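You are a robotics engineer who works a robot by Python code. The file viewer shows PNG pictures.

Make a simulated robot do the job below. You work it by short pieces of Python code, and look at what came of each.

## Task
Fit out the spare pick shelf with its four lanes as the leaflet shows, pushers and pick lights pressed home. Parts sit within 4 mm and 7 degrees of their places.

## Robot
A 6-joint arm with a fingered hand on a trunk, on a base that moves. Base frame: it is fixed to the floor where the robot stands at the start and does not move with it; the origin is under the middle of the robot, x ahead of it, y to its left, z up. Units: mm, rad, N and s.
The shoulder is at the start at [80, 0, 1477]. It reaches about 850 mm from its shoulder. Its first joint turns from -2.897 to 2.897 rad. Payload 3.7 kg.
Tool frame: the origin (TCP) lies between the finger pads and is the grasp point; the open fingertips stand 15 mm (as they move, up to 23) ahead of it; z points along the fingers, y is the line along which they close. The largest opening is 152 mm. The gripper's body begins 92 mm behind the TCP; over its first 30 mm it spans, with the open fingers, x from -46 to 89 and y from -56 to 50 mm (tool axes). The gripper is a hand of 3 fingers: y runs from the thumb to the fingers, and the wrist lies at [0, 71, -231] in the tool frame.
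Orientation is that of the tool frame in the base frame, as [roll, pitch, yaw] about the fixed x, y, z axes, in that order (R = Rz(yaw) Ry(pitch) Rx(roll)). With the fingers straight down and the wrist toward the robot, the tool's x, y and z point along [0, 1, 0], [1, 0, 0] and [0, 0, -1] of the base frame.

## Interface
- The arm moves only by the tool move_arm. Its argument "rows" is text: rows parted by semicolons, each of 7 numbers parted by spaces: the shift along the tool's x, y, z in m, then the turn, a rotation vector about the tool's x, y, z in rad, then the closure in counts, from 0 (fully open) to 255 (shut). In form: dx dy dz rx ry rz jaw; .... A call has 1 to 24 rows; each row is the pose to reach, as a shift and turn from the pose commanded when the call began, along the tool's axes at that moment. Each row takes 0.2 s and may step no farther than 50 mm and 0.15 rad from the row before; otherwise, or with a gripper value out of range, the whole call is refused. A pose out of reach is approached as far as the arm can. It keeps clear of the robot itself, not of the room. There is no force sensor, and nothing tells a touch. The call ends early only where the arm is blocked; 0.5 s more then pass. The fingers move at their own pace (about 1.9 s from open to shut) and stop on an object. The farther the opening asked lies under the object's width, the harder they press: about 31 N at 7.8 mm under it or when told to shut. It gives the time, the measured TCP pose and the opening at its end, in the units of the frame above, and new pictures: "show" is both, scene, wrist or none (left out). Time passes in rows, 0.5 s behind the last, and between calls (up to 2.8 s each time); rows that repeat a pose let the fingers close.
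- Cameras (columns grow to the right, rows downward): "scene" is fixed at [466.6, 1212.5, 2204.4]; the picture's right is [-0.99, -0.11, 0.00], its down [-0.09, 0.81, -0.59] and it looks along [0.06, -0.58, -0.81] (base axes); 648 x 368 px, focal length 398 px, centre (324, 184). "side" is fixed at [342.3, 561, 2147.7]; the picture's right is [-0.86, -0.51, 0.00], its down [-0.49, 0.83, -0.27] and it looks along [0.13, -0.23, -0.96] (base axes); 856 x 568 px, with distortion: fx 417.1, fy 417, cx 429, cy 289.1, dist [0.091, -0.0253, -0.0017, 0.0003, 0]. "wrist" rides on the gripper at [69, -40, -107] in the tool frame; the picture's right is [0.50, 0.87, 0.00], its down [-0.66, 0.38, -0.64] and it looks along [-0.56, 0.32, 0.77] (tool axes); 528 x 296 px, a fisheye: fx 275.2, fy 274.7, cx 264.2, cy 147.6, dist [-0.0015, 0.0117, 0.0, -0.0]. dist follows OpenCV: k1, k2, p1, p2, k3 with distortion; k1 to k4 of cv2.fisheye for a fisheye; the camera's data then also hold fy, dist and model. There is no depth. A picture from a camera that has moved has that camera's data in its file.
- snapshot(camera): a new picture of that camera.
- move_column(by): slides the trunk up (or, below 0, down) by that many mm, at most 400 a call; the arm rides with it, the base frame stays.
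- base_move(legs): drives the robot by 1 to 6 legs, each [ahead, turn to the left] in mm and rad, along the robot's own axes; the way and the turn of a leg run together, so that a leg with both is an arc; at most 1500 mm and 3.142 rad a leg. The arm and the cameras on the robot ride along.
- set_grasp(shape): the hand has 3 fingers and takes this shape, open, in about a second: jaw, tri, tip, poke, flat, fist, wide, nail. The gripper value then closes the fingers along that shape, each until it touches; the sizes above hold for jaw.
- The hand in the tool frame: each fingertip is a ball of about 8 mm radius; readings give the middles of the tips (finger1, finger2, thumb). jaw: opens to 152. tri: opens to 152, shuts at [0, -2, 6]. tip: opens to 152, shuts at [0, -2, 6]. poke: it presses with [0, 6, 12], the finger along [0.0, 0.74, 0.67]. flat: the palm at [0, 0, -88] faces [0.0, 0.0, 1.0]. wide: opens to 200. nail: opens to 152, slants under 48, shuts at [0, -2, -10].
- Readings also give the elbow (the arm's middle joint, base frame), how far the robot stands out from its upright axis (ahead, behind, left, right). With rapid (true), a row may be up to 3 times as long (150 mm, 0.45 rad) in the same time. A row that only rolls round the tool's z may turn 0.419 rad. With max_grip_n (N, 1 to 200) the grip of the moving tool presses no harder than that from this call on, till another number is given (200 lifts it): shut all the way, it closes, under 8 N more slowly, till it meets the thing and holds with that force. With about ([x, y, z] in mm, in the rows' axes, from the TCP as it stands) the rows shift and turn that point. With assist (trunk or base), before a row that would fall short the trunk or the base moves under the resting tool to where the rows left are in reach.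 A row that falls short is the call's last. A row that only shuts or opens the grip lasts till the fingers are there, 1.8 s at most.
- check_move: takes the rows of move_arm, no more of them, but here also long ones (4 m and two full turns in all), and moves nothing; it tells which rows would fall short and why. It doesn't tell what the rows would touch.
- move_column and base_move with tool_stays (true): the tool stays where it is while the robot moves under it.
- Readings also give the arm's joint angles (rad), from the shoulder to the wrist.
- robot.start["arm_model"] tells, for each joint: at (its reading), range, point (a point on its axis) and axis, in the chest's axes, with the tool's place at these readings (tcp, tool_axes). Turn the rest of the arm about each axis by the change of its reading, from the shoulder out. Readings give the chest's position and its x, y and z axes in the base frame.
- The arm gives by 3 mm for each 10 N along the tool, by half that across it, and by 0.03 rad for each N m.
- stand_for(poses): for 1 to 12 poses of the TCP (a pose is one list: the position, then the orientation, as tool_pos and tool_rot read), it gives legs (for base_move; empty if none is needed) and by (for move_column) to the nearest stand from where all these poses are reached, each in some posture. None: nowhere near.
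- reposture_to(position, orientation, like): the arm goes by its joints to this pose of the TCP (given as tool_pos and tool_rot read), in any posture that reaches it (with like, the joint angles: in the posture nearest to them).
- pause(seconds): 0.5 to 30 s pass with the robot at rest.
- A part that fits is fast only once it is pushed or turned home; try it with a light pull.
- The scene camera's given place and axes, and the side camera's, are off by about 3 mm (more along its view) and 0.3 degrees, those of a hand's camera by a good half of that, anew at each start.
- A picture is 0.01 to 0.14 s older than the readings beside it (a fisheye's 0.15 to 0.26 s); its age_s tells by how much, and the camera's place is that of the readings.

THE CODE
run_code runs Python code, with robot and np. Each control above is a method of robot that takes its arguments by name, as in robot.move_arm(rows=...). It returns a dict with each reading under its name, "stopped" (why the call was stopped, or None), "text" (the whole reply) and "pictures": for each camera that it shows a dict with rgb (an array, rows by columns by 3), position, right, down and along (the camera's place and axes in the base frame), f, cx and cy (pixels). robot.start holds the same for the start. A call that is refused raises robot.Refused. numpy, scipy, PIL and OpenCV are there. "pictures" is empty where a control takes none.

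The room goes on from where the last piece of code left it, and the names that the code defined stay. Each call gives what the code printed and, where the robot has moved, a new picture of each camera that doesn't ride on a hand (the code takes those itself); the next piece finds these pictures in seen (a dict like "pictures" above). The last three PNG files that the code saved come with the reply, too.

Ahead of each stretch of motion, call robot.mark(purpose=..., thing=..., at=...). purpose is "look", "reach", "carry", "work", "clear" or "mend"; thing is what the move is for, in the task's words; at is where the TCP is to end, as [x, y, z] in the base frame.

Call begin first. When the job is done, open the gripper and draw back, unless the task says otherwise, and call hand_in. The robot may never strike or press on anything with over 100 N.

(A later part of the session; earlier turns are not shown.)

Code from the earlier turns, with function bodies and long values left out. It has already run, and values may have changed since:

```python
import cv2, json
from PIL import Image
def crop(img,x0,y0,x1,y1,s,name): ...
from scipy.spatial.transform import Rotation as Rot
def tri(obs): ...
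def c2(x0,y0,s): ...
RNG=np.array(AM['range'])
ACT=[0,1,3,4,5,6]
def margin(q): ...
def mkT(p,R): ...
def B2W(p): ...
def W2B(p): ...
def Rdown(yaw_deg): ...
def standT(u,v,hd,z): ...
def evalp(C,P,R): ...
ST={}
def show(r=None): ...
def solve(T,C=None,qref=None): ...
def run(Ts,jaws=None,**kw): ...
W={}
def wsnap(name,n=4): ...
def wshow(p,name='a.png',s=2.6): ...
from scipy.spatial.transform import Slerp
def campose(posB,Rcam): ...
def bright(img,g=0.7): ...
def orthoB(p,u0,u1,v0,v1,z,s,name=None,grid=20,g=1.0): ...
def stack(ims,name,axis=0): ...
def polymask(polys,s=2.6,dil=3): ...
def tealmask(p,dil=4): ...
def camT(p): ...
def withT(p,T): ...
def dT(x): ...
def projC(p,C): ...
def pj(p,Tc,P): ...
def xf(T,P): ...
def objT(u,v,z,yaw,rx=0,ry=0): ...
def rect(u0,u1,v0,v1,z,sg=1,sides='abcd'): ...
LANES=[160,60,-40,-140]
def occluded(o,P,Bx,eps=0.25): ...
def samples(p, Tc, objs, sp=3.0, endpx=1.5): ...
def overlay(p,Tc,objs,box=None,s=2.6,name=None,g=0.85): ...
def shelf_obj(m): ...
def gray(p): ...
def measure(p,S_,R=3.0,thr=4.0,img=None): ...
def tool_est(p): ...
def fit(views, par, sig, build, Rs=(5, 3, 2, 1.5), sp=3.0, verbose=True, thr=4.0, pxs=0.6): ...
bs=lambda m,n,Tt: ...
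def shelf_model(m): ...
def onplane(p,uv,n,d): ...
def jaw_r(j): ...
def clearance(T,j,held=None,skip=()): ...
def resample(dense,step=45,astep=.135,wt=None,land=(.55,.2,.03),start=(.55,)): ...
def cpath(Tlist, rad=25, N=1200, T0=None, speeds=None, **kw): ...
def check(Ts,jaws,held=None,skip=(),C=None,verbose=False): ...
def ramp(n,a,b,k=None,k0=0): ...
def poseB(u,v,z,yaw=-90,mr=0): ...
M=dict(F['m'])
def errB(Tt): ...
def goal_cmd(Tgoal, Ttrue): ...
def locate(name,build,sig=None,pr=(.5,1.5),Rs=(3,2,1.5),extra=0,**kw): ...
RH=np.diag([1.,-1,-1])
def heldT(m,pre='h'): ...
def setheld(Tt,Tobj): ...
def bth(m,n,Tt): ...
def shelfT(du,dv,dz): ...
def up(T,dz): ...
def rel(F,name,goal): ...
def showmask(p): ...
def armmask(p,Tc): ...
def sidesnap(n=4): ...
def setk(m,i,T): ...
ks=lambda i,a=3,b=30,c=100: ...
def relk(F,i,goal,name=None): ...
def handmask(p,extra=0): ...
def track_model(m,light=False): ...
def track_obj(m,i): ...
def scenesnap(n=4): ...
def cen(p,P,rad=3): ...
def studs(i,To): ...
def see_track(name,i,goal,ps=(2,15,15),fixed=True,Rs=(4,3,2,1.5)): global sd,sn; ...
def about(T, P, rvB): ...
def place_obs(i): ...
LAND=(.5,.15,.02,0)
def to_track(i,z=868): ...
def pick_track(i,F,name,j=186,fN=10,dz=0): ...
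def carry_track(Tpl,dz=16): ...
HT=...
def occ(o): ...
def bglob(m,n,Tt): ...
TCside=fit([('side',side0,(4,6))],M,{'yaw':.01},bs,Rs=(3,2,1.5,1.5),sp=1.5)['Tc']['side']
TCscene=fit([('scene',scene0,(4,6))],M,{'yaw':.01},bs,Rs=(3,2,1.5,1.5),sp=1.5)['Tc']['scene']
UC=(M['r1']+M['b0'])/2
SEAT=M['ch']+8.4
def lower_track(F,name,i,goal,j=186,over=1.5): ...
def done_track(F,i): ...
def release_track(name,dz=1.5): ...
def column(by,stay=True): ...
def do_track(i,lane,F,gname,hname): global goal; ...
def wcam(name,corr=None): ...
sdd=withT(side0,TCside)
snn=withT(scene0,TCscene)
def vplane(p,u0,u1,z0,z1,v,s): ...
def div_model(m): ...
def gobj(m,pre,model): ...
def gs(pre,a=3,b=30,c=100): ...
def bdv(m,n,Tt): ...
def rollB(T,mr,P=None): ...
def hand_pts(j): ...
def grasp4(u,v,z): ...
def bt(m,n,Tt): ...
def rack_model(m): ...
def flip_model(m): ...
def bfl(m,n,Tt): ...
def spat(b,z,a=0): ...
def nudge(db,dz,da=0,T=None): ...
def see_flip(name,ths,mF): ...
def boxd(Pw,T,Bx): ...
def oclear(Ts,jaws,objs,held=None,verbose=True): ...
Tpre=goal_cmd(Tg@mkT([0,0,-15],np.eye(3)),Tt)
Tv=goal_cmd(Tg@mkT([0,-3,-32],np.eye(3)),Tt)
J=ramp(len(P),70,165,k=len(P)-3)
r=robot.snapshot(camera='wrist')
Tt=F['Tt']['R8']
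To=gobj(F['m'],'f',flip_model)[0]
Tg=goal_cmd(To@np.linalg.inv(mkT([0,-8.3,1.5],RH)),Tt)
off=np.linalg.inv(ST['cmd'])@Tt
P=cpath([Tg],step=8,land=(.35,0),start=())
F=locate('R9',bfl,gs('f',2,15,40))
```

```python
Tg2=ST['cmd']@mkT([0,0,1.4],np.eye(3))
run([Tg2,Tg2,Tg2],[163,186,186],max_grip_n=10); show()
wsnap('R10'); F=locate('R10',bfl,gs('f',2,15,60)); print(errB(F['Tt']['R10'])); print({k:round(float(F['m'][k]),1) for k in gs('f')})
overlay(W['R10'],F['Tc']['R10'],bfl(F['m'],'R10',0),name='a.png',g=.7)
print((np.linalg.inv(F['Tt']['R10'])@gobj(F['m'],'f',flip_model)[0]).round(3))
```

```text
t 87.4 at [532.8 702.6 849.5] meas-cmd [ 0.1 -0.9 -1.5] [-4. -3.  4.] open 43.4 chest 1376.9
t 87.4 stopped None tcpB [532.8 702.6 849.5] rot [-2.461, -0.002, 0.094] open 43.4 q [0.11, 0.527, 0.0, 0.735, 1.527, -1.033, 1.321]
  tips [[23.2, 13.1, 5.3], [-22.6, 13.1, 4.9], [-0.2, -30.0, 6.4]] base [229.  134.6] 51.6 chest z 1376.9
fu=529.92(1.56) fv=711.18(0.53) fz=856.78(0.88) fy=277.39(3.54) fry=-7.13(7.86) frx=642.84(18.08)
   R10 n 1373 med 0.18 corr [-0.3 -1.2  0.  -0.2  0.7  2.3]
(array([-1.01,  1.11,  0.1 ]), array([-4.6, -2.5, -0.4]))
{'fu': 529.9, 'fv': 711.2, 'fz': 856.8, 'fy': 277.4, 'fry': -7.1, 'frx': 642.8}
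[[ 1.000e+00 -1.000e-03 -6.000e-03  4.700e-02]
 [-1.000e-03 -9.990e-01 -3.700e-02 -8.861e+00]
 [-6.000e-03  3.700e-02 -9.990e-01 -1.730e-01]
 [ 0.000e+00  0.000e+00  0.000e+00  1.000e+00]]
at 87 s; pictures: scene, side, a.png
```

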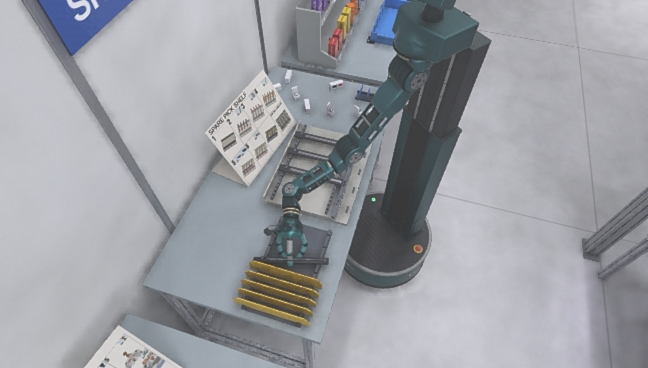

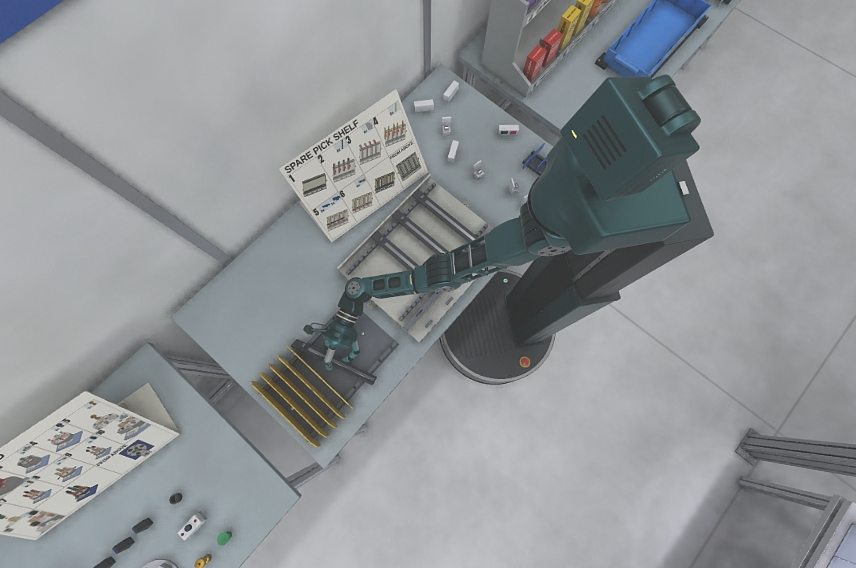

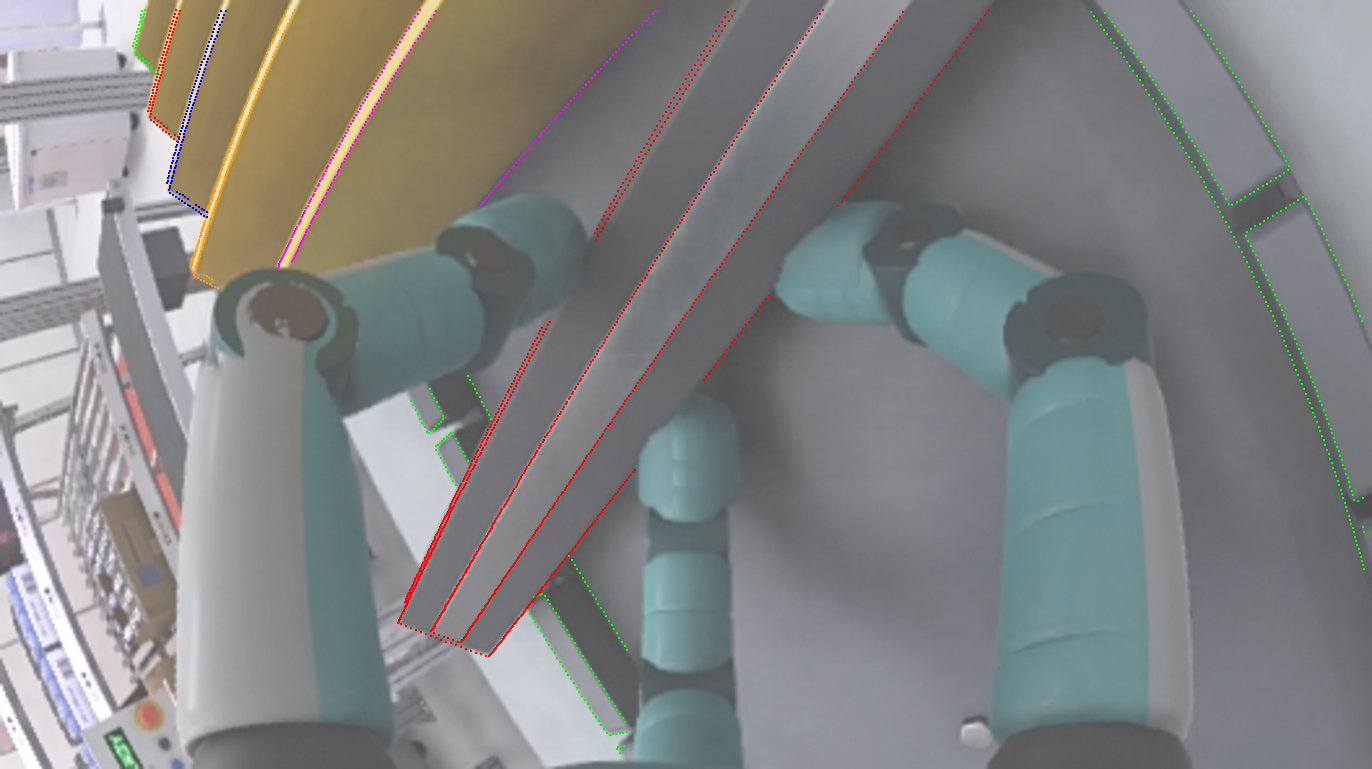

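```python
setheld(F['Tt']['R10'],gobj(F['m'],'f',flip_model)[0]); print({k:round(float(M[k]),1) for k in('hx','hy','hz','hrx','hry','hrz')})
M['hrx']=-55; M['hy']=-9.5
goal=shelfT(UC,LANES[0],SEAT); Tpl=goal@np.linalg.inv(heldT(M)); print(W2B(Tpl[:3,3]))
T0=ST['cmd']; Ta=up(T0,22); Ta[:3,3]+=B2W([0,-8,0])
Tm=mkT(B2W([545,600,912]),Slerp([0,1],Rot.from_matrix([T0[:3,:3],Tpl[:3,:3]]))(.8).as_matrix())
Tb=up(Tpl,32); Tb[:3,3]+=B2W([-2,25,0]); Tc_=up(Tpl,16); Tc_[:3,3]+=B2W([1,-.4,0])
P=cpath([Ta,Tm,Tb,Tc_],rad=[11,40,16],speeds=[14,28,38,20],land=LAND)
check(P,180,HT,skip=('tracks','trackstuds','back','divs','bar1','bar2'),verbose=True)
oclear(P,180,[gobj(M,'d0',div_model),gobj(M,'rk',rack_model)],held=HT);
print(margin(solve(Tpl,None,ST['q'])))
```

```text
{'hx': 0.0, 'hy': -8.9, 'hz': -0.2, 'hrx': -36.8, 'hry': 6.1, 'hrz': -1.0}
[580.6159007  421.8480366  873.80291395]
0 [532.8 701.  858. ] 180 [ 0.12  0.51  0.79  1.51 -1.04  1.37] m 0.76 14 bench
1 [533.  695.1 870.2] 180 [ 0.13  0.47  0.91  1.46 -1.06  1.46] m 0.88 26 bench
2 [534.4 683.1 878. ] 180 [ 0.12  0.42  1.08  1.32 -1.05  1.64] m 0.96 34 bench
3 [536.2 669.  883.8] 180 [ 0.12  0.38  1.21  1.18 -1.06  1.81] m 0.95 41 bench
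4 [538.  654.8 889.6] 180 [ 0.12  0.36  1.32  1.05 -1.09  1.96] m 0.92 47 bench
5 [539.8 640.7 895.4] 180 [ 0.11  0.34  1.41  0.92 -1.13  2.09] m 0.87 54 bench
6 [541.6 626.7 900.9] 180 [ 0.11  0.33  1.49  0.81 -1.19  2.2 ] m 0.80 60 bench
7 [543.8 612.2 905.3] 180 [ 0.1   0.33  1.55  0.71 -1.25  2.29] m 0.71 66 bench
8 [546.7 595.  908.7] 180 [ 0.1   0.33  1.6   0.63 -1.31  2.36] m 0.64 70 bench
9 [554.  559.1 910.3] 180 [ 0.16  0.28  1.69  0.63 -1.39  2.35] m 0.61 61 deck
10 [561.8 523.4 908.9] 180 [ 0.23  0.24  1.75  0.63 -1.46  2.32] m 0.54 40 front
11 [569.7 487.3 907.4] 180 [ 0.31  0.21  1.81  0.64 -1.53  2.29] m 0.48 26 front
12 [577.4 451.6 905.1] 180 [ 0.39  0.18  1.85  0.64 -1.59  2.25] m 0.41 22 backcomb
13 [580.3 432.3 896.6] 180 [ 0.44  0.16  1.85  0.66 -1.6   2.2 ] m 0.40 13 backcomb
14 [581.3 424.1 891.5] 180 [ 0.46  0.14  1.84  0.67 -1.6   2.17] m 0.40 8 backcomb
15 [581.6 421.7 889.9] 180 [ 0.47  0.14  1.84  0.67 -1.6   2.16] m 0.40 7 backcomb
16 [581.6 421.4 889.8] 180 [ 0.47  0.14  1.84  0.67 -1.6   2.16] m 0.40 7 backcomb
17 [581.6 421.4 889.8] 180 [ 0.47  0.14  1.84  0.67 -1.6   2.16] m 0.40 7 backcomb
rows 18 margin 0.40 dq 0.18 clear 7 backcomb@16
[[  9.4  15.2  30.6  48.6  67.1  85.8 104.4 122.8 143.6 181.3 218.2 255.2
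  291.8 310.9 318.9 321.3 321.5 321.5]
 [ 10.1  22.3  29.7  33.7  38.1  42.9  47.4  51.   54.   55.6  54.7  67.5
   89.3  99.8 104.4 105.9 106.  106. ]]
0.4504117571114983
at 87 s; pictures: none, as the robot has not moved
```

```python
robot.mark(purpose='carry',thing='fourth track',at=Tpl[:3,3].round().tolist())
run(P,186); show(); wsnap('H4')
F=see_track('H4',3,goal)
```

```text
t 91.1 at [581.3 421.4 891.7] meas-cmd [-0.3 -0.   1.9] [-5. -2. -3.] open 43.4 chest 1376.9
t 91.1 stopped None tcpB [581.3 421.4 891.7] rot [-3.092, 0.004, -0.196] open 43.4 q [0.468, 0.141, 0.0, 1.855, 0.667, -1.613, 2.169]
  tips [[23.2, 13.1, 5.3], [-22.6, 13.1, 4.9], [-0.2, -30.0, 6.4]] base [229.  134.6] 51.6 chest z 1376.9
k3u=581.96(0.54) k3v=430.87(0.17) k3z=892.08(0.52) k3y=-3.20(1.66) k3ry=10.19(4.51) k3rx=-0.44(11.43)
   H4 n 2881 med 0.31 corr [-1.  -0.5  0.2 -1.7  3.5 -4.7]
   side n 1365 med 0.21 corr [-0.1  0.1  0.2 -0.1 -0.1  0. ]
   scene n 1068 med 0.28 corr [ 0.   0.1 -0.1 -0.1 -0.  -0.1]
part against its place: mm [ 1.26 -0.45 17.58] mrad [-0.4 10.2 -1. ] (array([-1.05,  0.62,  2.1 ]), array([-7.3, -5.5,  2.1]))
in hand [ 1.4 -8.8  0.2] [-48. -10.   2.]
at 91 s; pictures: scene, side, a.png
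```

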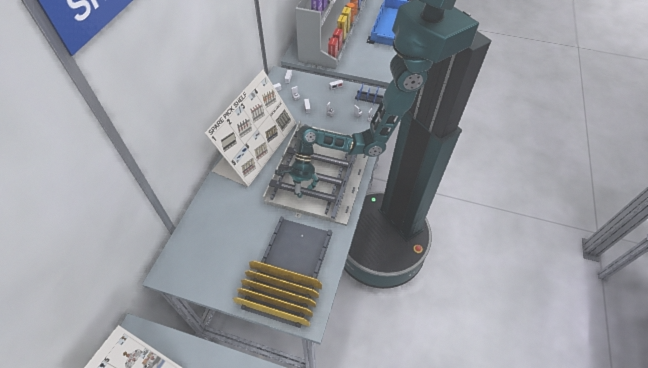

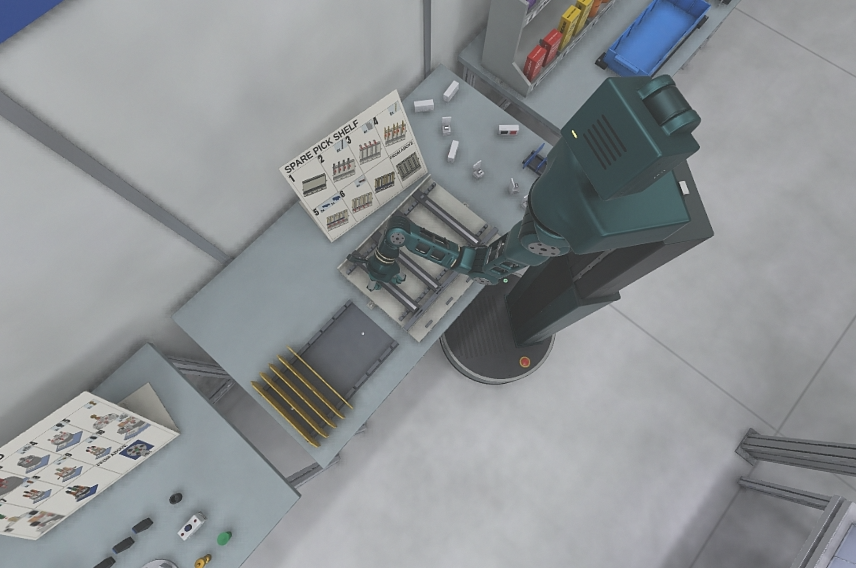

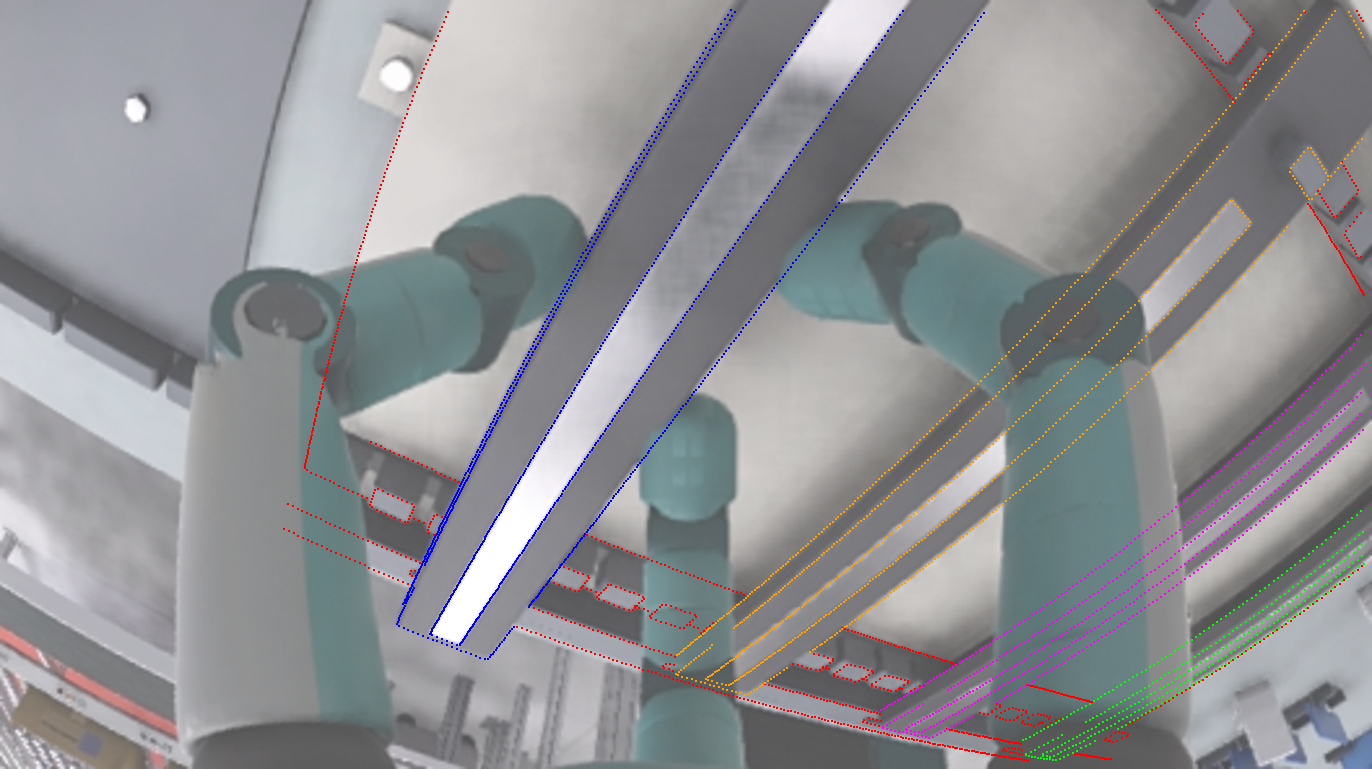

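```python
Tfin=lower_track(F,'H4',3,goal); wsnap('H4b'); F=see_track('H4b',3,goal); show()
```

```text
t 92.8 at [579.6 421.6 874.8] meas-cmd [-0.7 -0.5  4.2] [-2. -3. -3.] open 43.6 chest 1376.0
k3u=581.40(0.53) k3v=432.33(0.16) k3z=874.51(0.49) k3y=-2.08(1.61) k3ry=1.49(4.21) k3rx=-4.06(10.47)
   H4b n 2691 med 0.25 corr [-0.6 -0.9  0.9 -4.9  1.3 -4.4]
   side n 1394 med 0.21 corr [-0.1  0.1  0.2 -0.2 -0.1 -0. ]
   scene n 1085 med 0.27 corr [ 0.   0.1 -0.1 -0.1 -0.  -0.1]
part against its place: mm [0.71 1.01 0.02] mrad [-4.1  1.5  0.1] (array([-1.18,  0.54,  3.02]), array([-5.8, -4.2,  1.5]))
in hand [ 2.2 -9.7 -0.4] [-54. -10.   2.]
t 92.8 stopped None tcpB [579.6 421.6 874.8] rot [-3.088, -0.007, -0.195] open 43.6 q [0.464, 0.119, 0.0, 1.808, 0.665, -1.55, 2.122]
  tips [[21.0, 12.3, 3.8], [-21.8, 12.6, 4.5], [-0.4, -30.8, 5.3]] base [229.  134.6] 51.6 chest z 1376.0
at 93 s; pictures: scene, side, a.png
```

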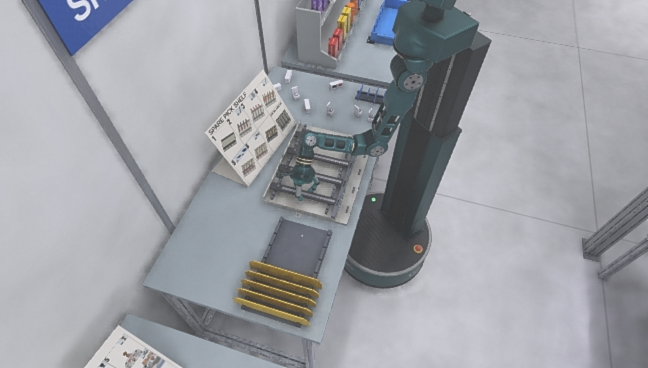

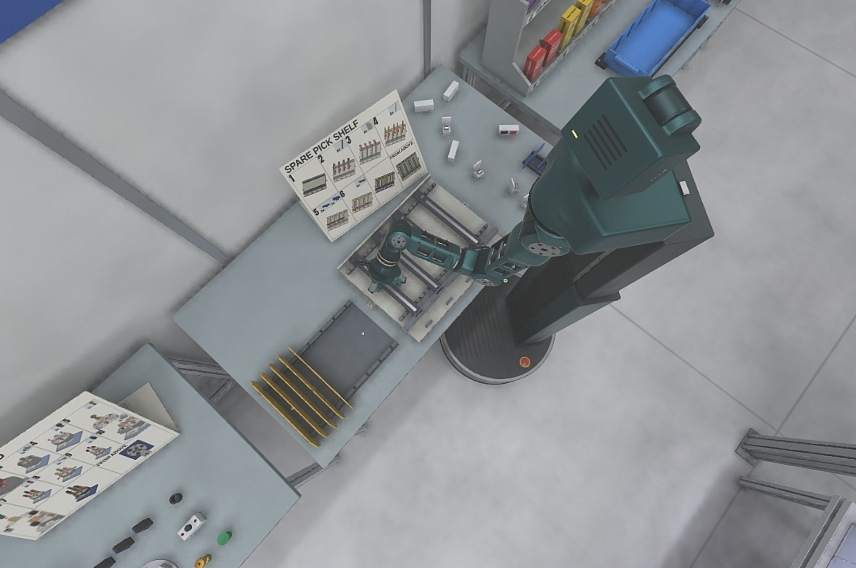

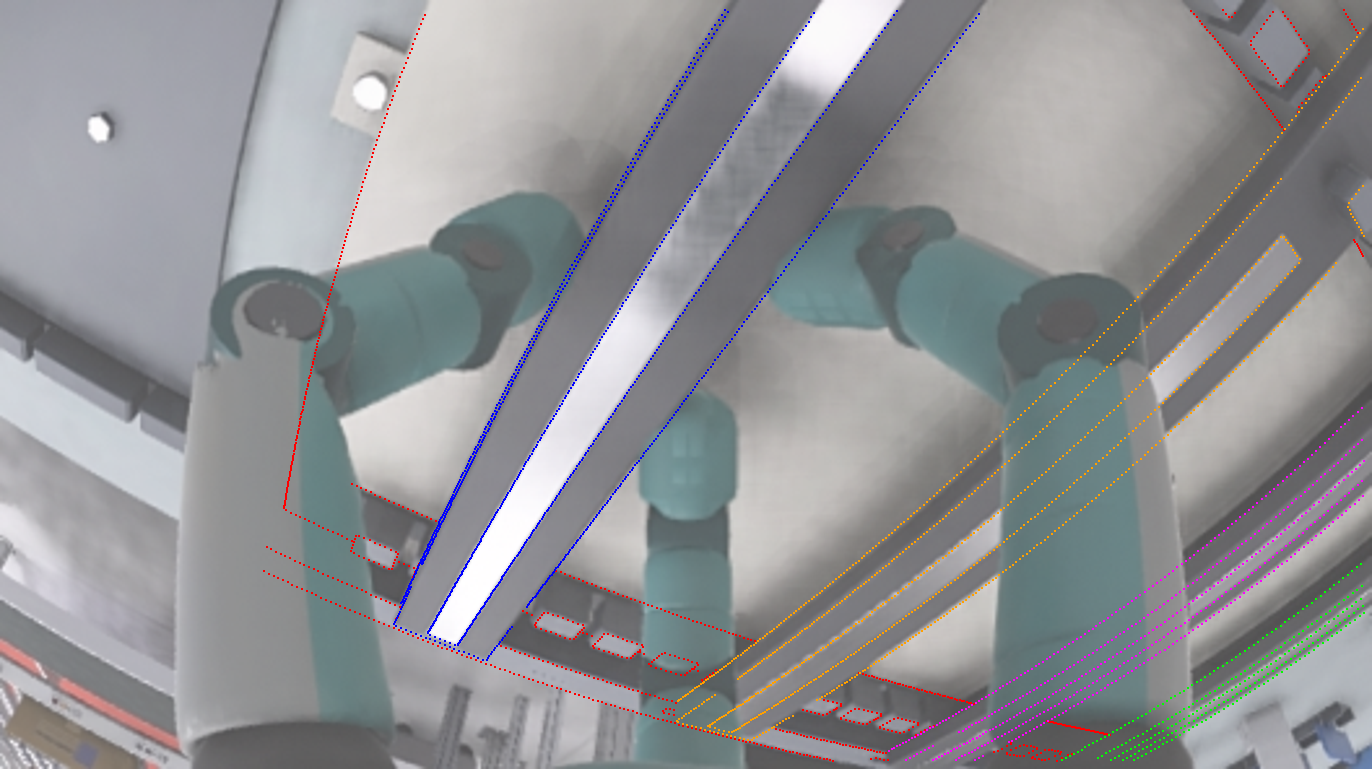

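```python
done_track(F,3)
sd=sidesnap(16); sn=scenesnap(16); sdP=sd; snP=sn
crop(bright(sd['rgb'],1.0),395,60,575,230,6,'a.png'); crop(bright(sn['rgb'],1.0),265,55,405,135,9,'b.png')
wshow(W['leaf2'],'c.png')
```

```text
at 93 s; pictures: a.png, b.png, c.png
```

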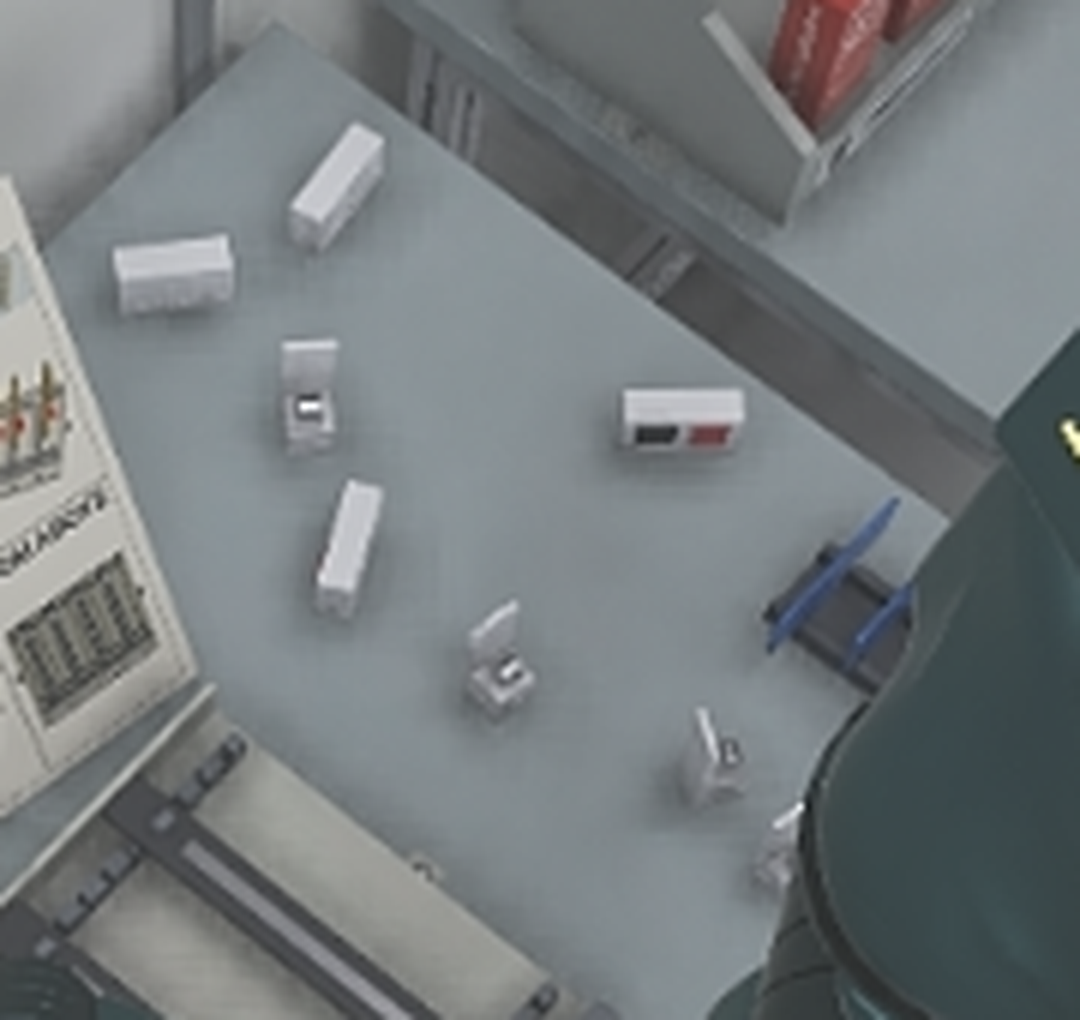

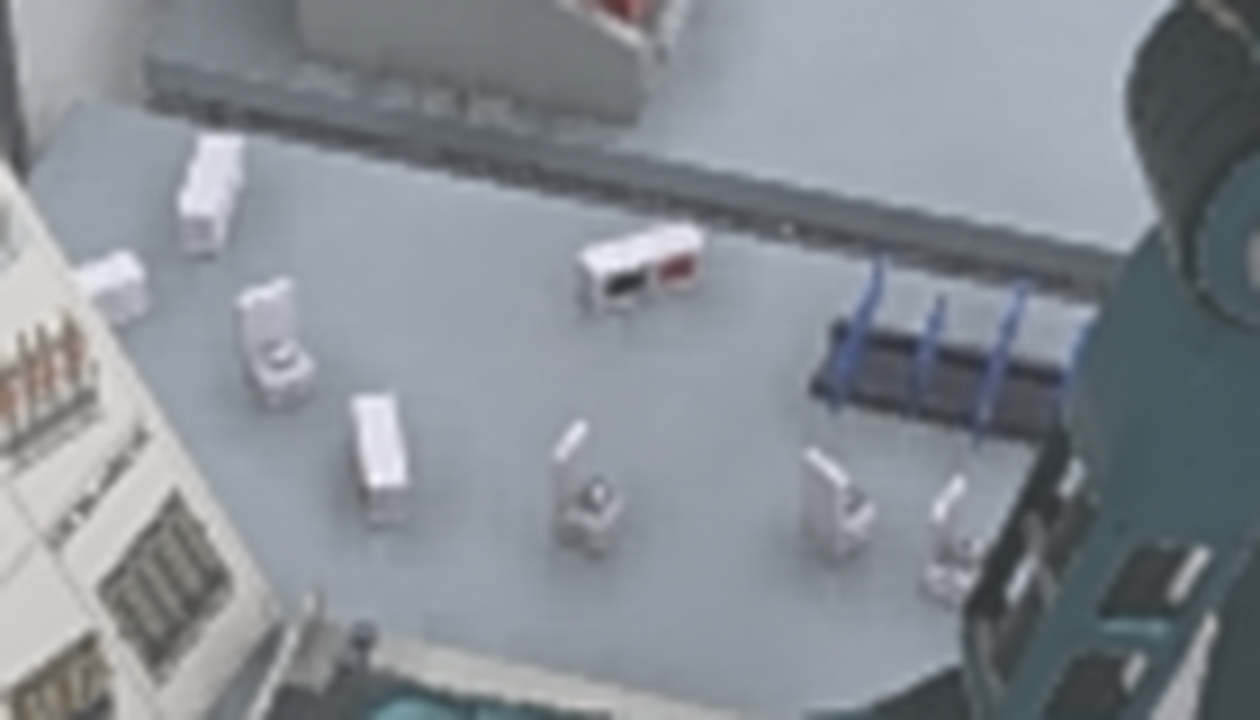

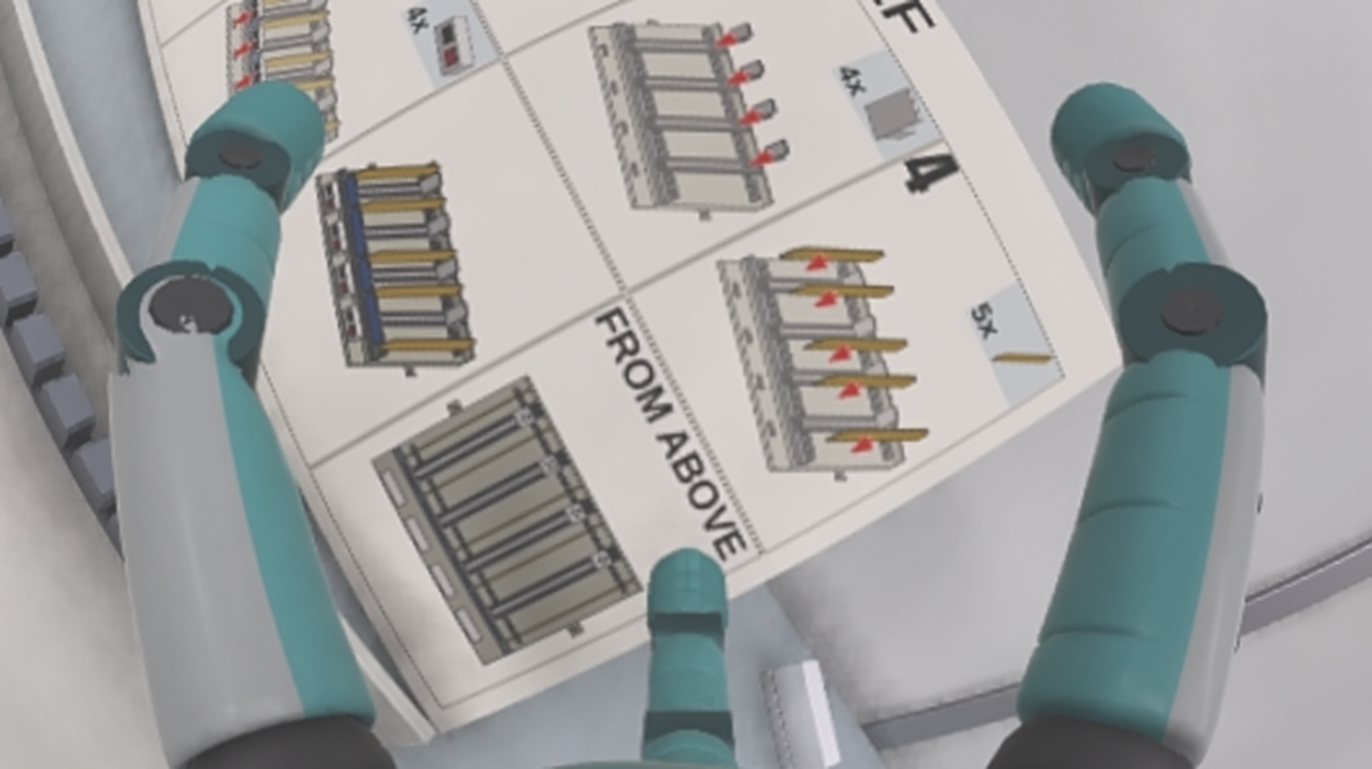

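```python
a=c2(395,60,6); b=c2(265,55,9)
pts={'A1':((283,344),(240,297)),'A2':((338,342),(290,281)),'B1':((472,635),(557,458)),'B2':((517,603),(585,423)),'C1':((702,710),(808,453)),'C2':((717,760),(848,484)),'D1':((777,828),(937,520)),'D2':((803,803),(962,480)),
'Acoil':((309,403),(283,352)),'Bcoil':((511,667),(600,490)),
'La_fl':((624,414),(597,272)),'La_fr':((744,414),(703,240)),'La_bl':((624,391),(580,257)),'La_br':((742,391),(688,224)),
'Lb1':((349,480),(352,398)),'Lb2':((382,487),(392,396)),'Lb3':((317,583),(368,486)),'Lb4':((350,590),(408,482)),
'Lc1':((358,125),(202,135)),'Lc2':((383,140),(243,138)),'Lc3':((293,205),(180,208)),'Lc4':((318,222),(218,212))}
for k,(p1,p2) in pts.items():
    X,e=tri([(sd,np.array(a(*p1))),(sn,np.array(b(*p2)))]); print(k,W2B(X).round(1),e)
```

```text
A1 [ 831.5 -139.2  885.9] [array([0., 0.]), array([-0., -0.])]
A2 [ 810.9 -163.8  881.8] [array([-0.1, -0.1]), array([0.1, 0. ])]
B1 [628.4 -67.3 887.9] [array([0., 0.]), array([-0., -0.])]
B2 [ 623.4 -101.5  883.8] [array([0. , 0.1]), array([-0., -0.])]
C1 [ 505.2 -122.2  876.1] [array([-0.1, -0.1]), array([0.1, 0. ])]
C2 [ 478.4 -101.   880.7] [array([-0.1, -0.1]), array([0.1, 0. ])]
D1 [428.  -91.9 877.6] [array([-0.1, -0. ]), array([0., 0.])]
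D2 [420.6 -98.2 903.1] [array([0.4, 0.4]), array([-0.4, -0.1])]
Acoil [ 808.9 -138.7  853.5] [array([0.1, 0.2]), array([-0.1, -0.1])]
Bcoil [609.1 -84.2 855. ] [array([-0., -0.]), array([0., 0.])]
La_fl [ 663.  -254.5  853. ] [array([0.3, 0.4]), array([-0.3, -0.2])]
La_fr [ 613.2 -304.9  847. ] [array([0. , 0.1]), array([-0., -0.])]
La_bl [ 676.8 -271.8  845.6] [array([0.1, 0.1]), array([-0.1, -0. ])]
La_br [ 625.  -317.5  845.2] [array([-0.1, -0.1]), array([0.1, 0. ])]
Lb1 [ 760.5 -117.7  850.1] [array([-0.1, -0.1]), array([0.1, 0. ])]
Lb2 [ 741.7 -127.   849.5] [array([0.2, 0.2]), array([-0.2, -0.1])]
Lb3 [729.7 -53.3 852. ] [array([-0. , -0.1]), array([0., 0.])]
Lb4 [710.7 -61.5 853.5] [array([0.1, 0.2]), array([-0.1, -0.1])]
Lc1 [ 916.9 -307.2  846.6] [array([-0.3, -0.4]), array([0.3, 0.2])]
Lc2 [ 890.5 -300.8  857.2] [array([0.1, 0.2]), array([-0.1, -0.1])]
Lc3 [ 903.3 -232.1  856.5] [array([-0., -0.]), array([0., 0.])]
Lc4 [ 879.4 -228.   863.5] [array([0.2, 0.3]), array([-0.2, -0.1])]
at 93 s; pictures: none, as the robot has not moved
```

```python
def boxE(x0,x1,y0,y1,z0,z1,bottom=True):
    E=rect(x0,x1,y0,y1,z1,0)+[[(x,y,z0),(x,y,z1),(0,0,0)] for x in(x0,x1) for y in(y0,y1)]
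    if bottom: E+=rect(x0,x1,y0,y1,z0,0)
    return E
def push_model(m):
    L=m['pL']/2;w=m['pW']/2;h=m['pH'];x0=m['px0'];x1=x0+m['pT'];d=m['pD']/2;z0=m['pz0'];z1=m['pZ']
    E=boxE(-L,L,-w,w,0,h)+boxE(x0,x1,-d,d,z0,z1)
    cx,cr,cw,cz=m['pcx'],m['pcr'],m['pcw']/2,m['pcz']
    return np.array(E,float),np.array([[(-L,-w,0),(L,w,h)],[(x0,-d,z0),(x1,d,z1)],[(cx-cr*.9,-cw,h),(cx+cr*.9,cw,cz+cr*.9)]],float)
def light_model(m):
    a=m['lD']/2;b=m['lL']/2;h=m['lH']
    return np.array(boxE(-a,a,-b,b,0,h),float),np.array([[(-a,-b,0),(a,b,h)]],float)
M.update(pL=32,pW=32,pH=22,px0=-17,pT=4,pD=35,pz0=20,pZ=63,pcx=0,pcr=7,pcw=14,pcz=28,lD=22,lL=72,lH=30)
for k,(u,v,y) in dict(pA=(810,-141,140),pB=(611,-83,172),pC=(483,-123,-128),pD_=(410,-106,170)).items(): M.update({k+'u':u,k+'v':v,k+'z':820.,k+'y':np.radians(y)*1000})
# light frame: x from the display to its back
for k,(u,v,y) in dict(La=(644,-286,-47),Lb=(736,-90,205),Lc=(897,-266,0),Ld=(945,-158,135)).items(): M.update({k+'u':u,k+'v':v,k+'z':820.,k+'y':np.radians(y)*1000})
PK=['pA','pB','pC','pD_']; LK=['La','Lb','Lc','Ld']
def bR(m,n,Tt): return [gobj(m,k,push_model) for k in PK]+[gobj(m,k,light_model) for k in LK]
print(sdd['rgb'].shape, [k for k in sdd]); 
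overlay(sdd,TCside,bR(M,0,0),box=(395,60,575,230),s=6,name='a.png',g=1); overlay(snn,TCscene,bR(M,0,0),box=(265,55,405,135),s=9,name='b.png',g=1);
```

```text
(568, 856, 3) ['position', 'right', 'down', 'along', 'f', 'cx', 'cy', 'fy', 'dist', 'model', 'age_s', 'rgb', 'f32', 'gray']
at 93 s; pictures: a.png, b.png
```

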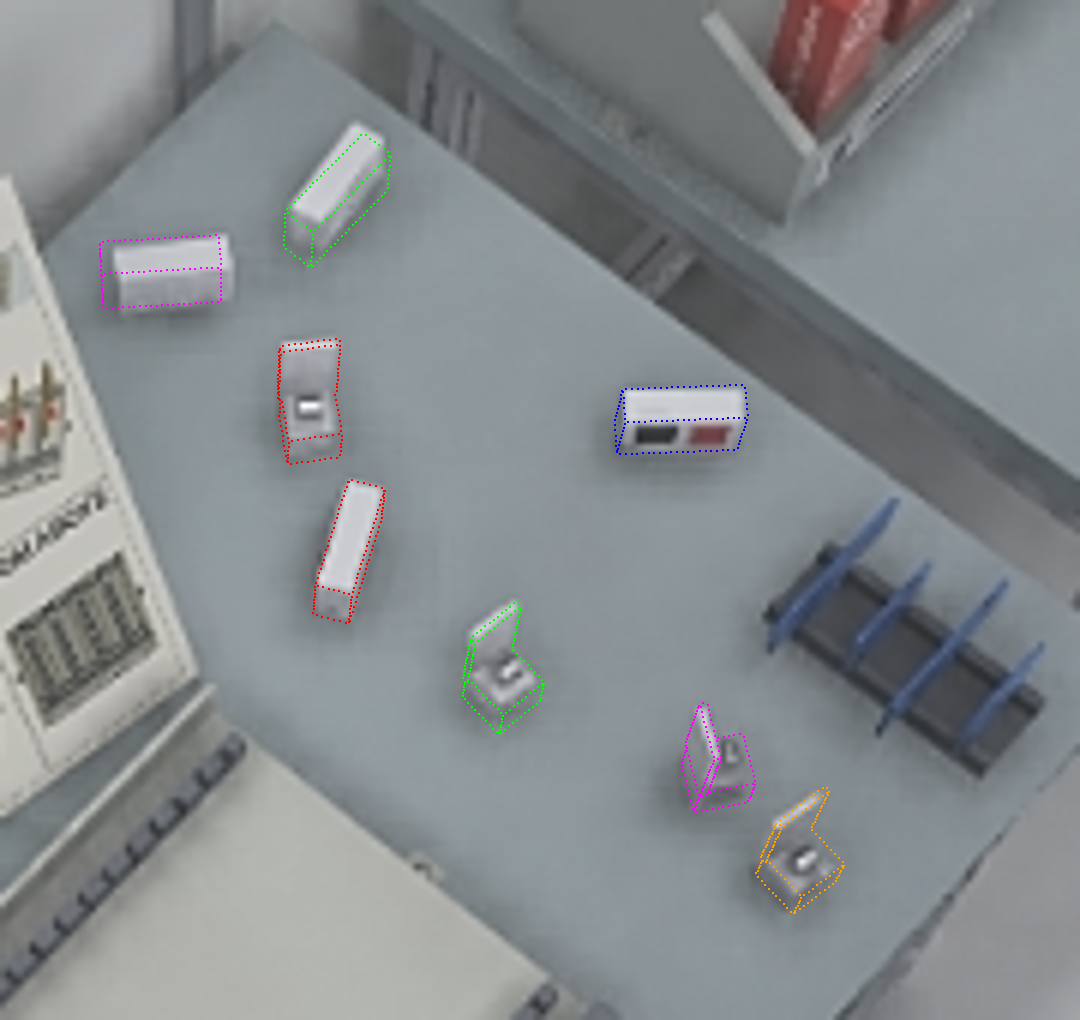

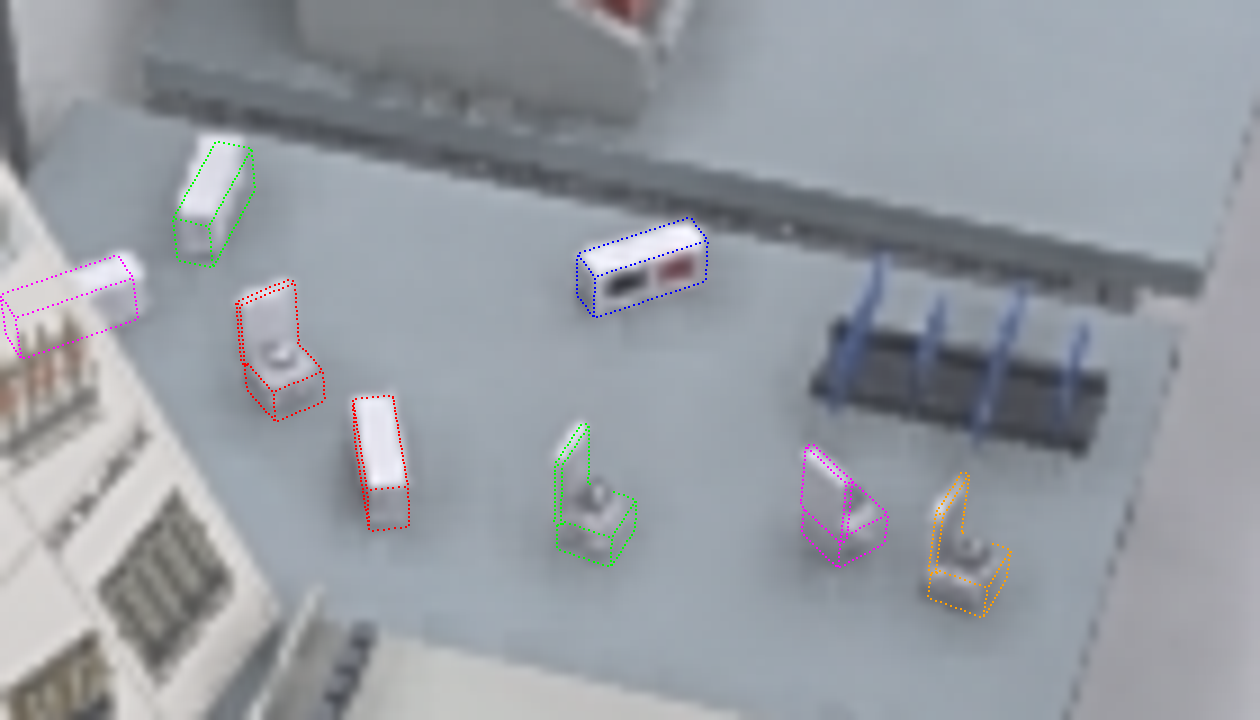

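```python
M.update(pL=27,pW=28,px0=-16,pD=33,Lcv=-271,Lcu=898,Ldu=940,Ldv=-163,lL=70,lD=21)
sig={}
for k in PK+LK: sig.update({k+'u':4,k+'v':4,k+'y':100})
sig.update(pL=3,pW=3,pH=3,px0=2,pD=2,pZ=3,lD=2,lL=3,lH=3)
sdd2=withT(sdd,TCside); snn2=withT(snn,TCscene); sdd2['mask']=None
mk=np.zeros(snn['rgb'].shape[:2],np.uint8); cv2.fillConvexPoly(mk,np.array([[262,70],[298,124],[250,124],[250,70]]),1); snn2['mask']=mk>0
Fr=fit([('side',sdd2,(.1,.1)),('scene',snn2,(.1,.1))],M,sig,bR,Rs=(2,1.5,1.2),sp=1.2,thr=3)
overlay(sdd,TCside,bR(Fr['m'],0,0),box=(395,60,575,230),s=6,name='a.png',g=1); overlay(snn,TCscene,bR(Fr['m'],0,0),box=(265,55,405,135),s=9,name='b.png',g=1);
```

```text
pAu=810.98(0.92) pAv=-141.49(1.10) pAy=2407.86(50.07) pBu=612.85(0.73) pBv=-84.41(1.10) pBy=3011.88(39.84) pCu=482.84(0.89) pCv=-120.52(1.13) pCy=-2193.71(42.47) pD_u=411.61(0.70) pD_v=-109.40(1.30) pD_y=3065.14(35.83) Lau=642.72(0.73) Lav=-286.02(0.96) Lay=-849.27(31.76) Lbu=736.13(0.65) Lbv=-91.31(1.04) Lby=3602.09(16.69) Lcu=902.44(0.58) Lcv=-272.39(1.22) Lcy=133.29(20.69) Ldu=937.99(0.67) Ldv=-162.69(0.75) Ldy=2433.81(27.60) pL=24.38(1.07) pW=25.47(1.17) pH=20.67(1.50) px0=-16.19(0.64) pD=30.92(0.91) pZ=64.28(1.45) lD=21.95(0.45) lL=68.98(0.86) lH=27.90(0.88)
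   side n 385 med 0.18 corr [ 0. -0. -0.  0.  0.  0.]
   scene n 211 med 0.31 corr [-0.  0.  0. -0. -0. -0.]
at 93 s; pictures: a.png, b.png
```

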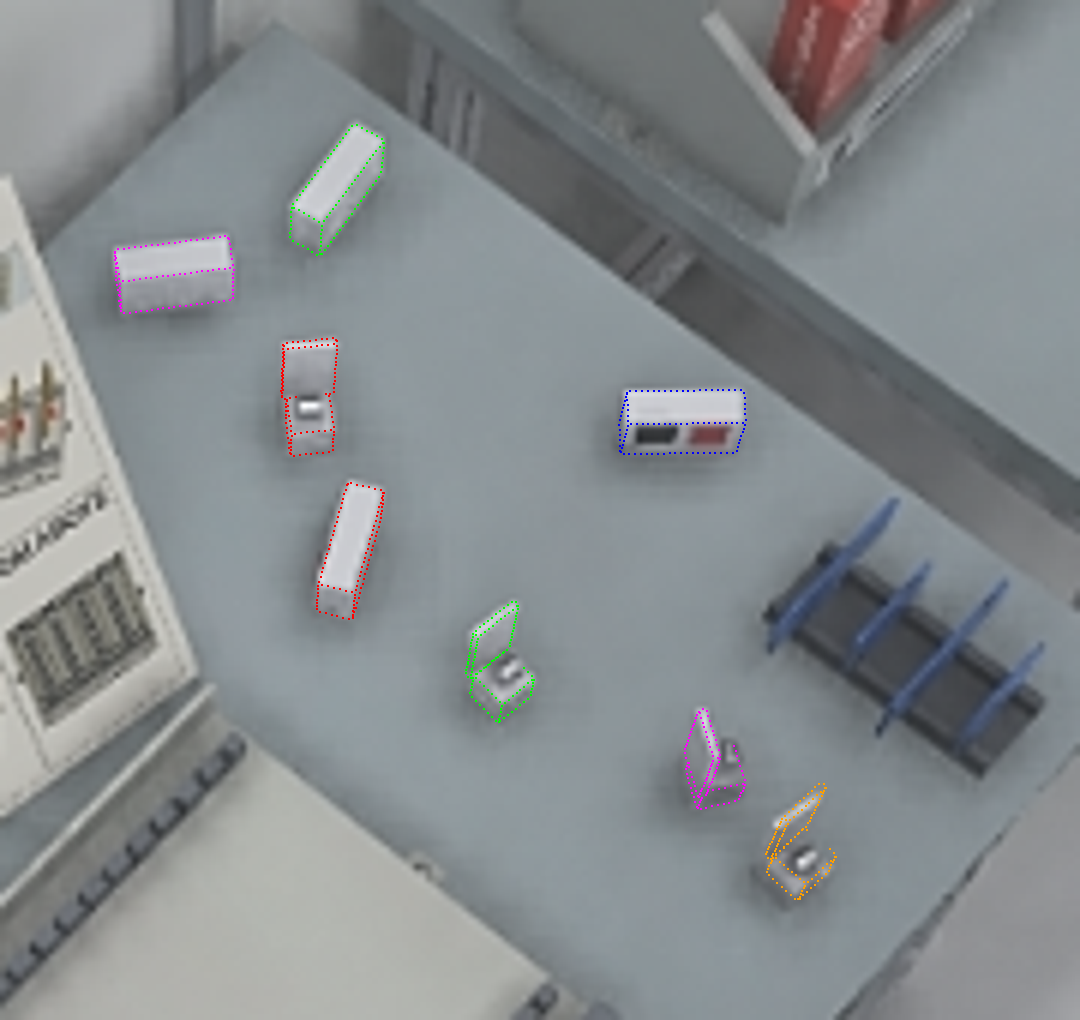

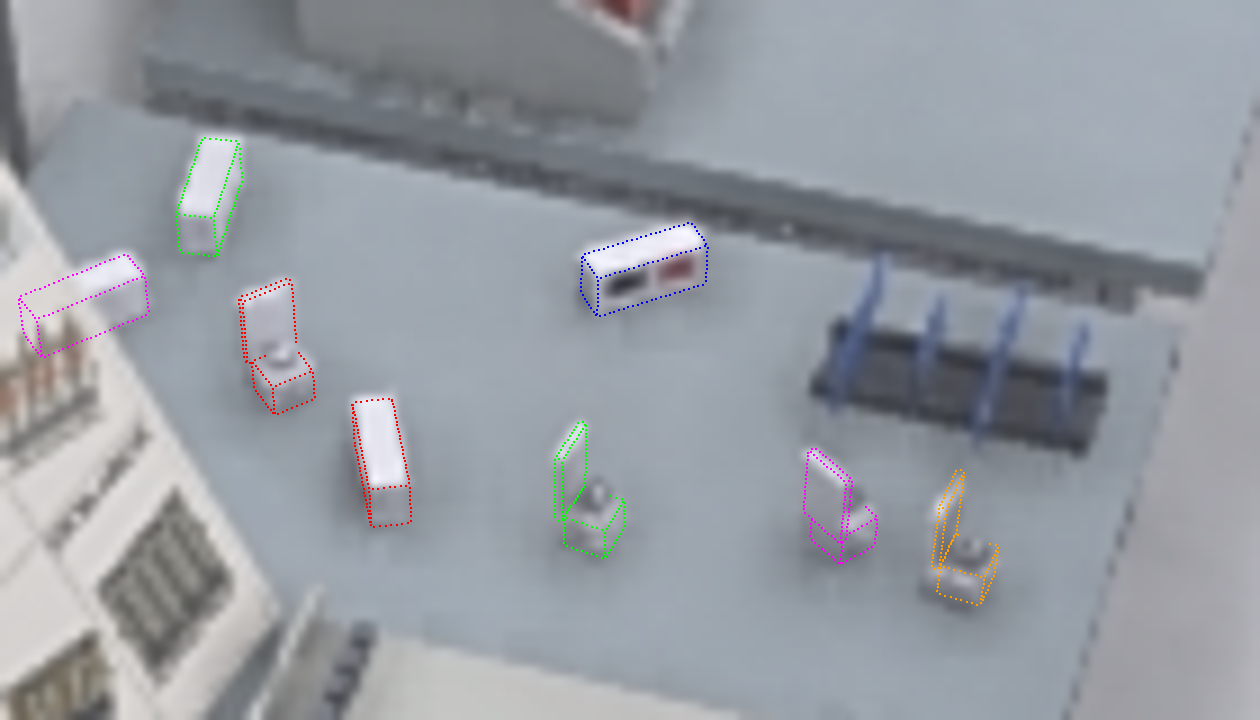

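```python
M.update({k:Fr['m'][k] for k in sig})
print(RNG[ACT].round(2))
def phitab(z,cz,rs,tilt=0):
    C=standT(0,0,0,cz); print('z',z,'chest',cz,'tilt',tilt)
    for r in rs:
        row=''
        for ph in range(-180,180,10):
            R=Rdown(ph)@Rot.from_rotvec([0,np.radians(tilt),0]).as_matrix()
            m_,q=evalp(C,[80+r,0,z],R); row+='.' if q is None else str(min(9,int(m_*20)))
        print('%4d'%r,row)
print('     '+''.join('|' if ph%90==0 else ' ' for ph in range(-180,180,10)))
for z in(870,925):
    for cz in(1479,1380): phitab(z,cz,range(150,650,50))
```

```text
[[-2.86  2.86]
 [-1.15  2.16]
 [ 0.03  2.57]
 [-2.86  2.86]
 [-2.01  0.96]
 [-3.    3.  ]]
     |        |        |        |        
z 870 chest 1479 tilt 0
 150 -2699999853200-2-3-3-4-4-5-4-4-3-3-2002358999996
 200 -2499999964200-1-3-3-4-5-5-5-4-4-3-1002469999994
 250 -2399999975310-1-2-3-4-4-4-4-4-3-2-1013579999993
 300 -23899999854200-1-2-3-3-3-3-3-2-10024589999983
 350 -2289999987532000-1-1-1-1-1000235789999982
 400 -228999999875433333333333457899999982
 450 -22899999999...............9999999982
 500 -2399999.......................999993
 550 ....................................
 600 ....................................
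z 870 chest 1380 tilt 0
 150 -233334420-1-3-5-7-8-10-11-11-12-12-12-11-11-10-8-7-5-3-102443333
 200 -224455531-1-3-5-6-8-9-11-11-12-12-12-11-11-9-8-6-5-3-103555442
 250 -2266776310-2-4-6-7-9-10-11-12-12-12-11-10-9-7-6-4-2013677662
 300 -2159986420-1-3-5-6-8-9-10-11-11-11-10-9-8-6-5-3-1024689951
 350 -21599975310-2-4-5-7-8-9-9-9-9-9-8-7-5-4-20135799951
 400 -215999864200-2-3-5-6-6-7-7-7-6-6-5-3-200246899951
 450 -2159999764210-1-2-2-3-3-3-3-3-2-2-1012467999951
 500 -2169999987554...........455789999961
 550 -22699999.....................9999962
 600 -238...............................83
z 925 chest 1479 tilt 0
 150 -2566777520-1-2-4-5-6-7-8-9-9-9-8-7-6-5-4-2-1025777665
 200 -23788885310-2-4-5-6-7-8-9-9-9-8-7-6-5-4-20135888873
 250 -22799986420-1-3-5-6-7-8-8-9-8-8-7-6-5-3-10246899972
 300 -22699997420-1-2-4-5-6-7-7-8-7-7-6-5-4-2-10247999962
 350 -226999975310-1-2-4-5-5-6-6-6-5-5-4-2-101357999962
 400 -2169999865310-1-2-2-3-3-3-3-3-2-2-1013568999961
 450 -2269999987543223.....322345789999962
 500 -2279999999.................999999972
 550 -228999.........................99982
 600 ....................................
z 925 chest 1380 tilt 0
 150 -20000000-3-5-7-8-10-12-13-15-16-16-17-16-16-15-13-12-10-8-7-5-3-1000000
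 200 -20011220-2-4-6-8-9-11-13-14-15-16-17-16-15-14-13-11-9-8-6-4-20221100
 250 -21333420-1-3-5-7-9-10-12-14-15-16-16-16-15-14-12-10-9-7-5-3-10243331
 300 -204665310-2-4-6-8-9-11-13-14-15-15-15-14-13-11-9-8-6-4-201356640
 350 -204775420-1-3-5-7-8-10-11-12-13-13-13-12-11-10-8-7-5-3-102457740
 400 -2047865310-2-3-5-7-8-9-10-11-11-11-10-9-8-7-5-3-2013568740
 450 -20489865310-1-3-4-5-6-7-8-8-8-7-6-5-4-3-10135689840
 500 -21489987532000-10.....0-10002357899841
 550 -2159999987.................789999951
 600 -216999.........................99961
at 93 s; pictures: none, as the robot has not moved
```

```python
crop(bright(snn['rgb'],.8),130,130,420,368,4,'a.png'); crop(bright(sdd['rgb'],.8),150,300,400,520,4.5,'b.png')
ims=[Image.fromarray(bright(W[k]['rgb'],.7)).resize((792,444)) for k in('via','R8','S1','G1')]
o=Image.new('RGB',(1584,888)); [o.paste(im,((i%2)*792,(i//2)*444)) for i,im in enumerate(ims)]; o.save('c.png')
```

```text
at 93 s; pictures: a.png, b.png, c.png
```

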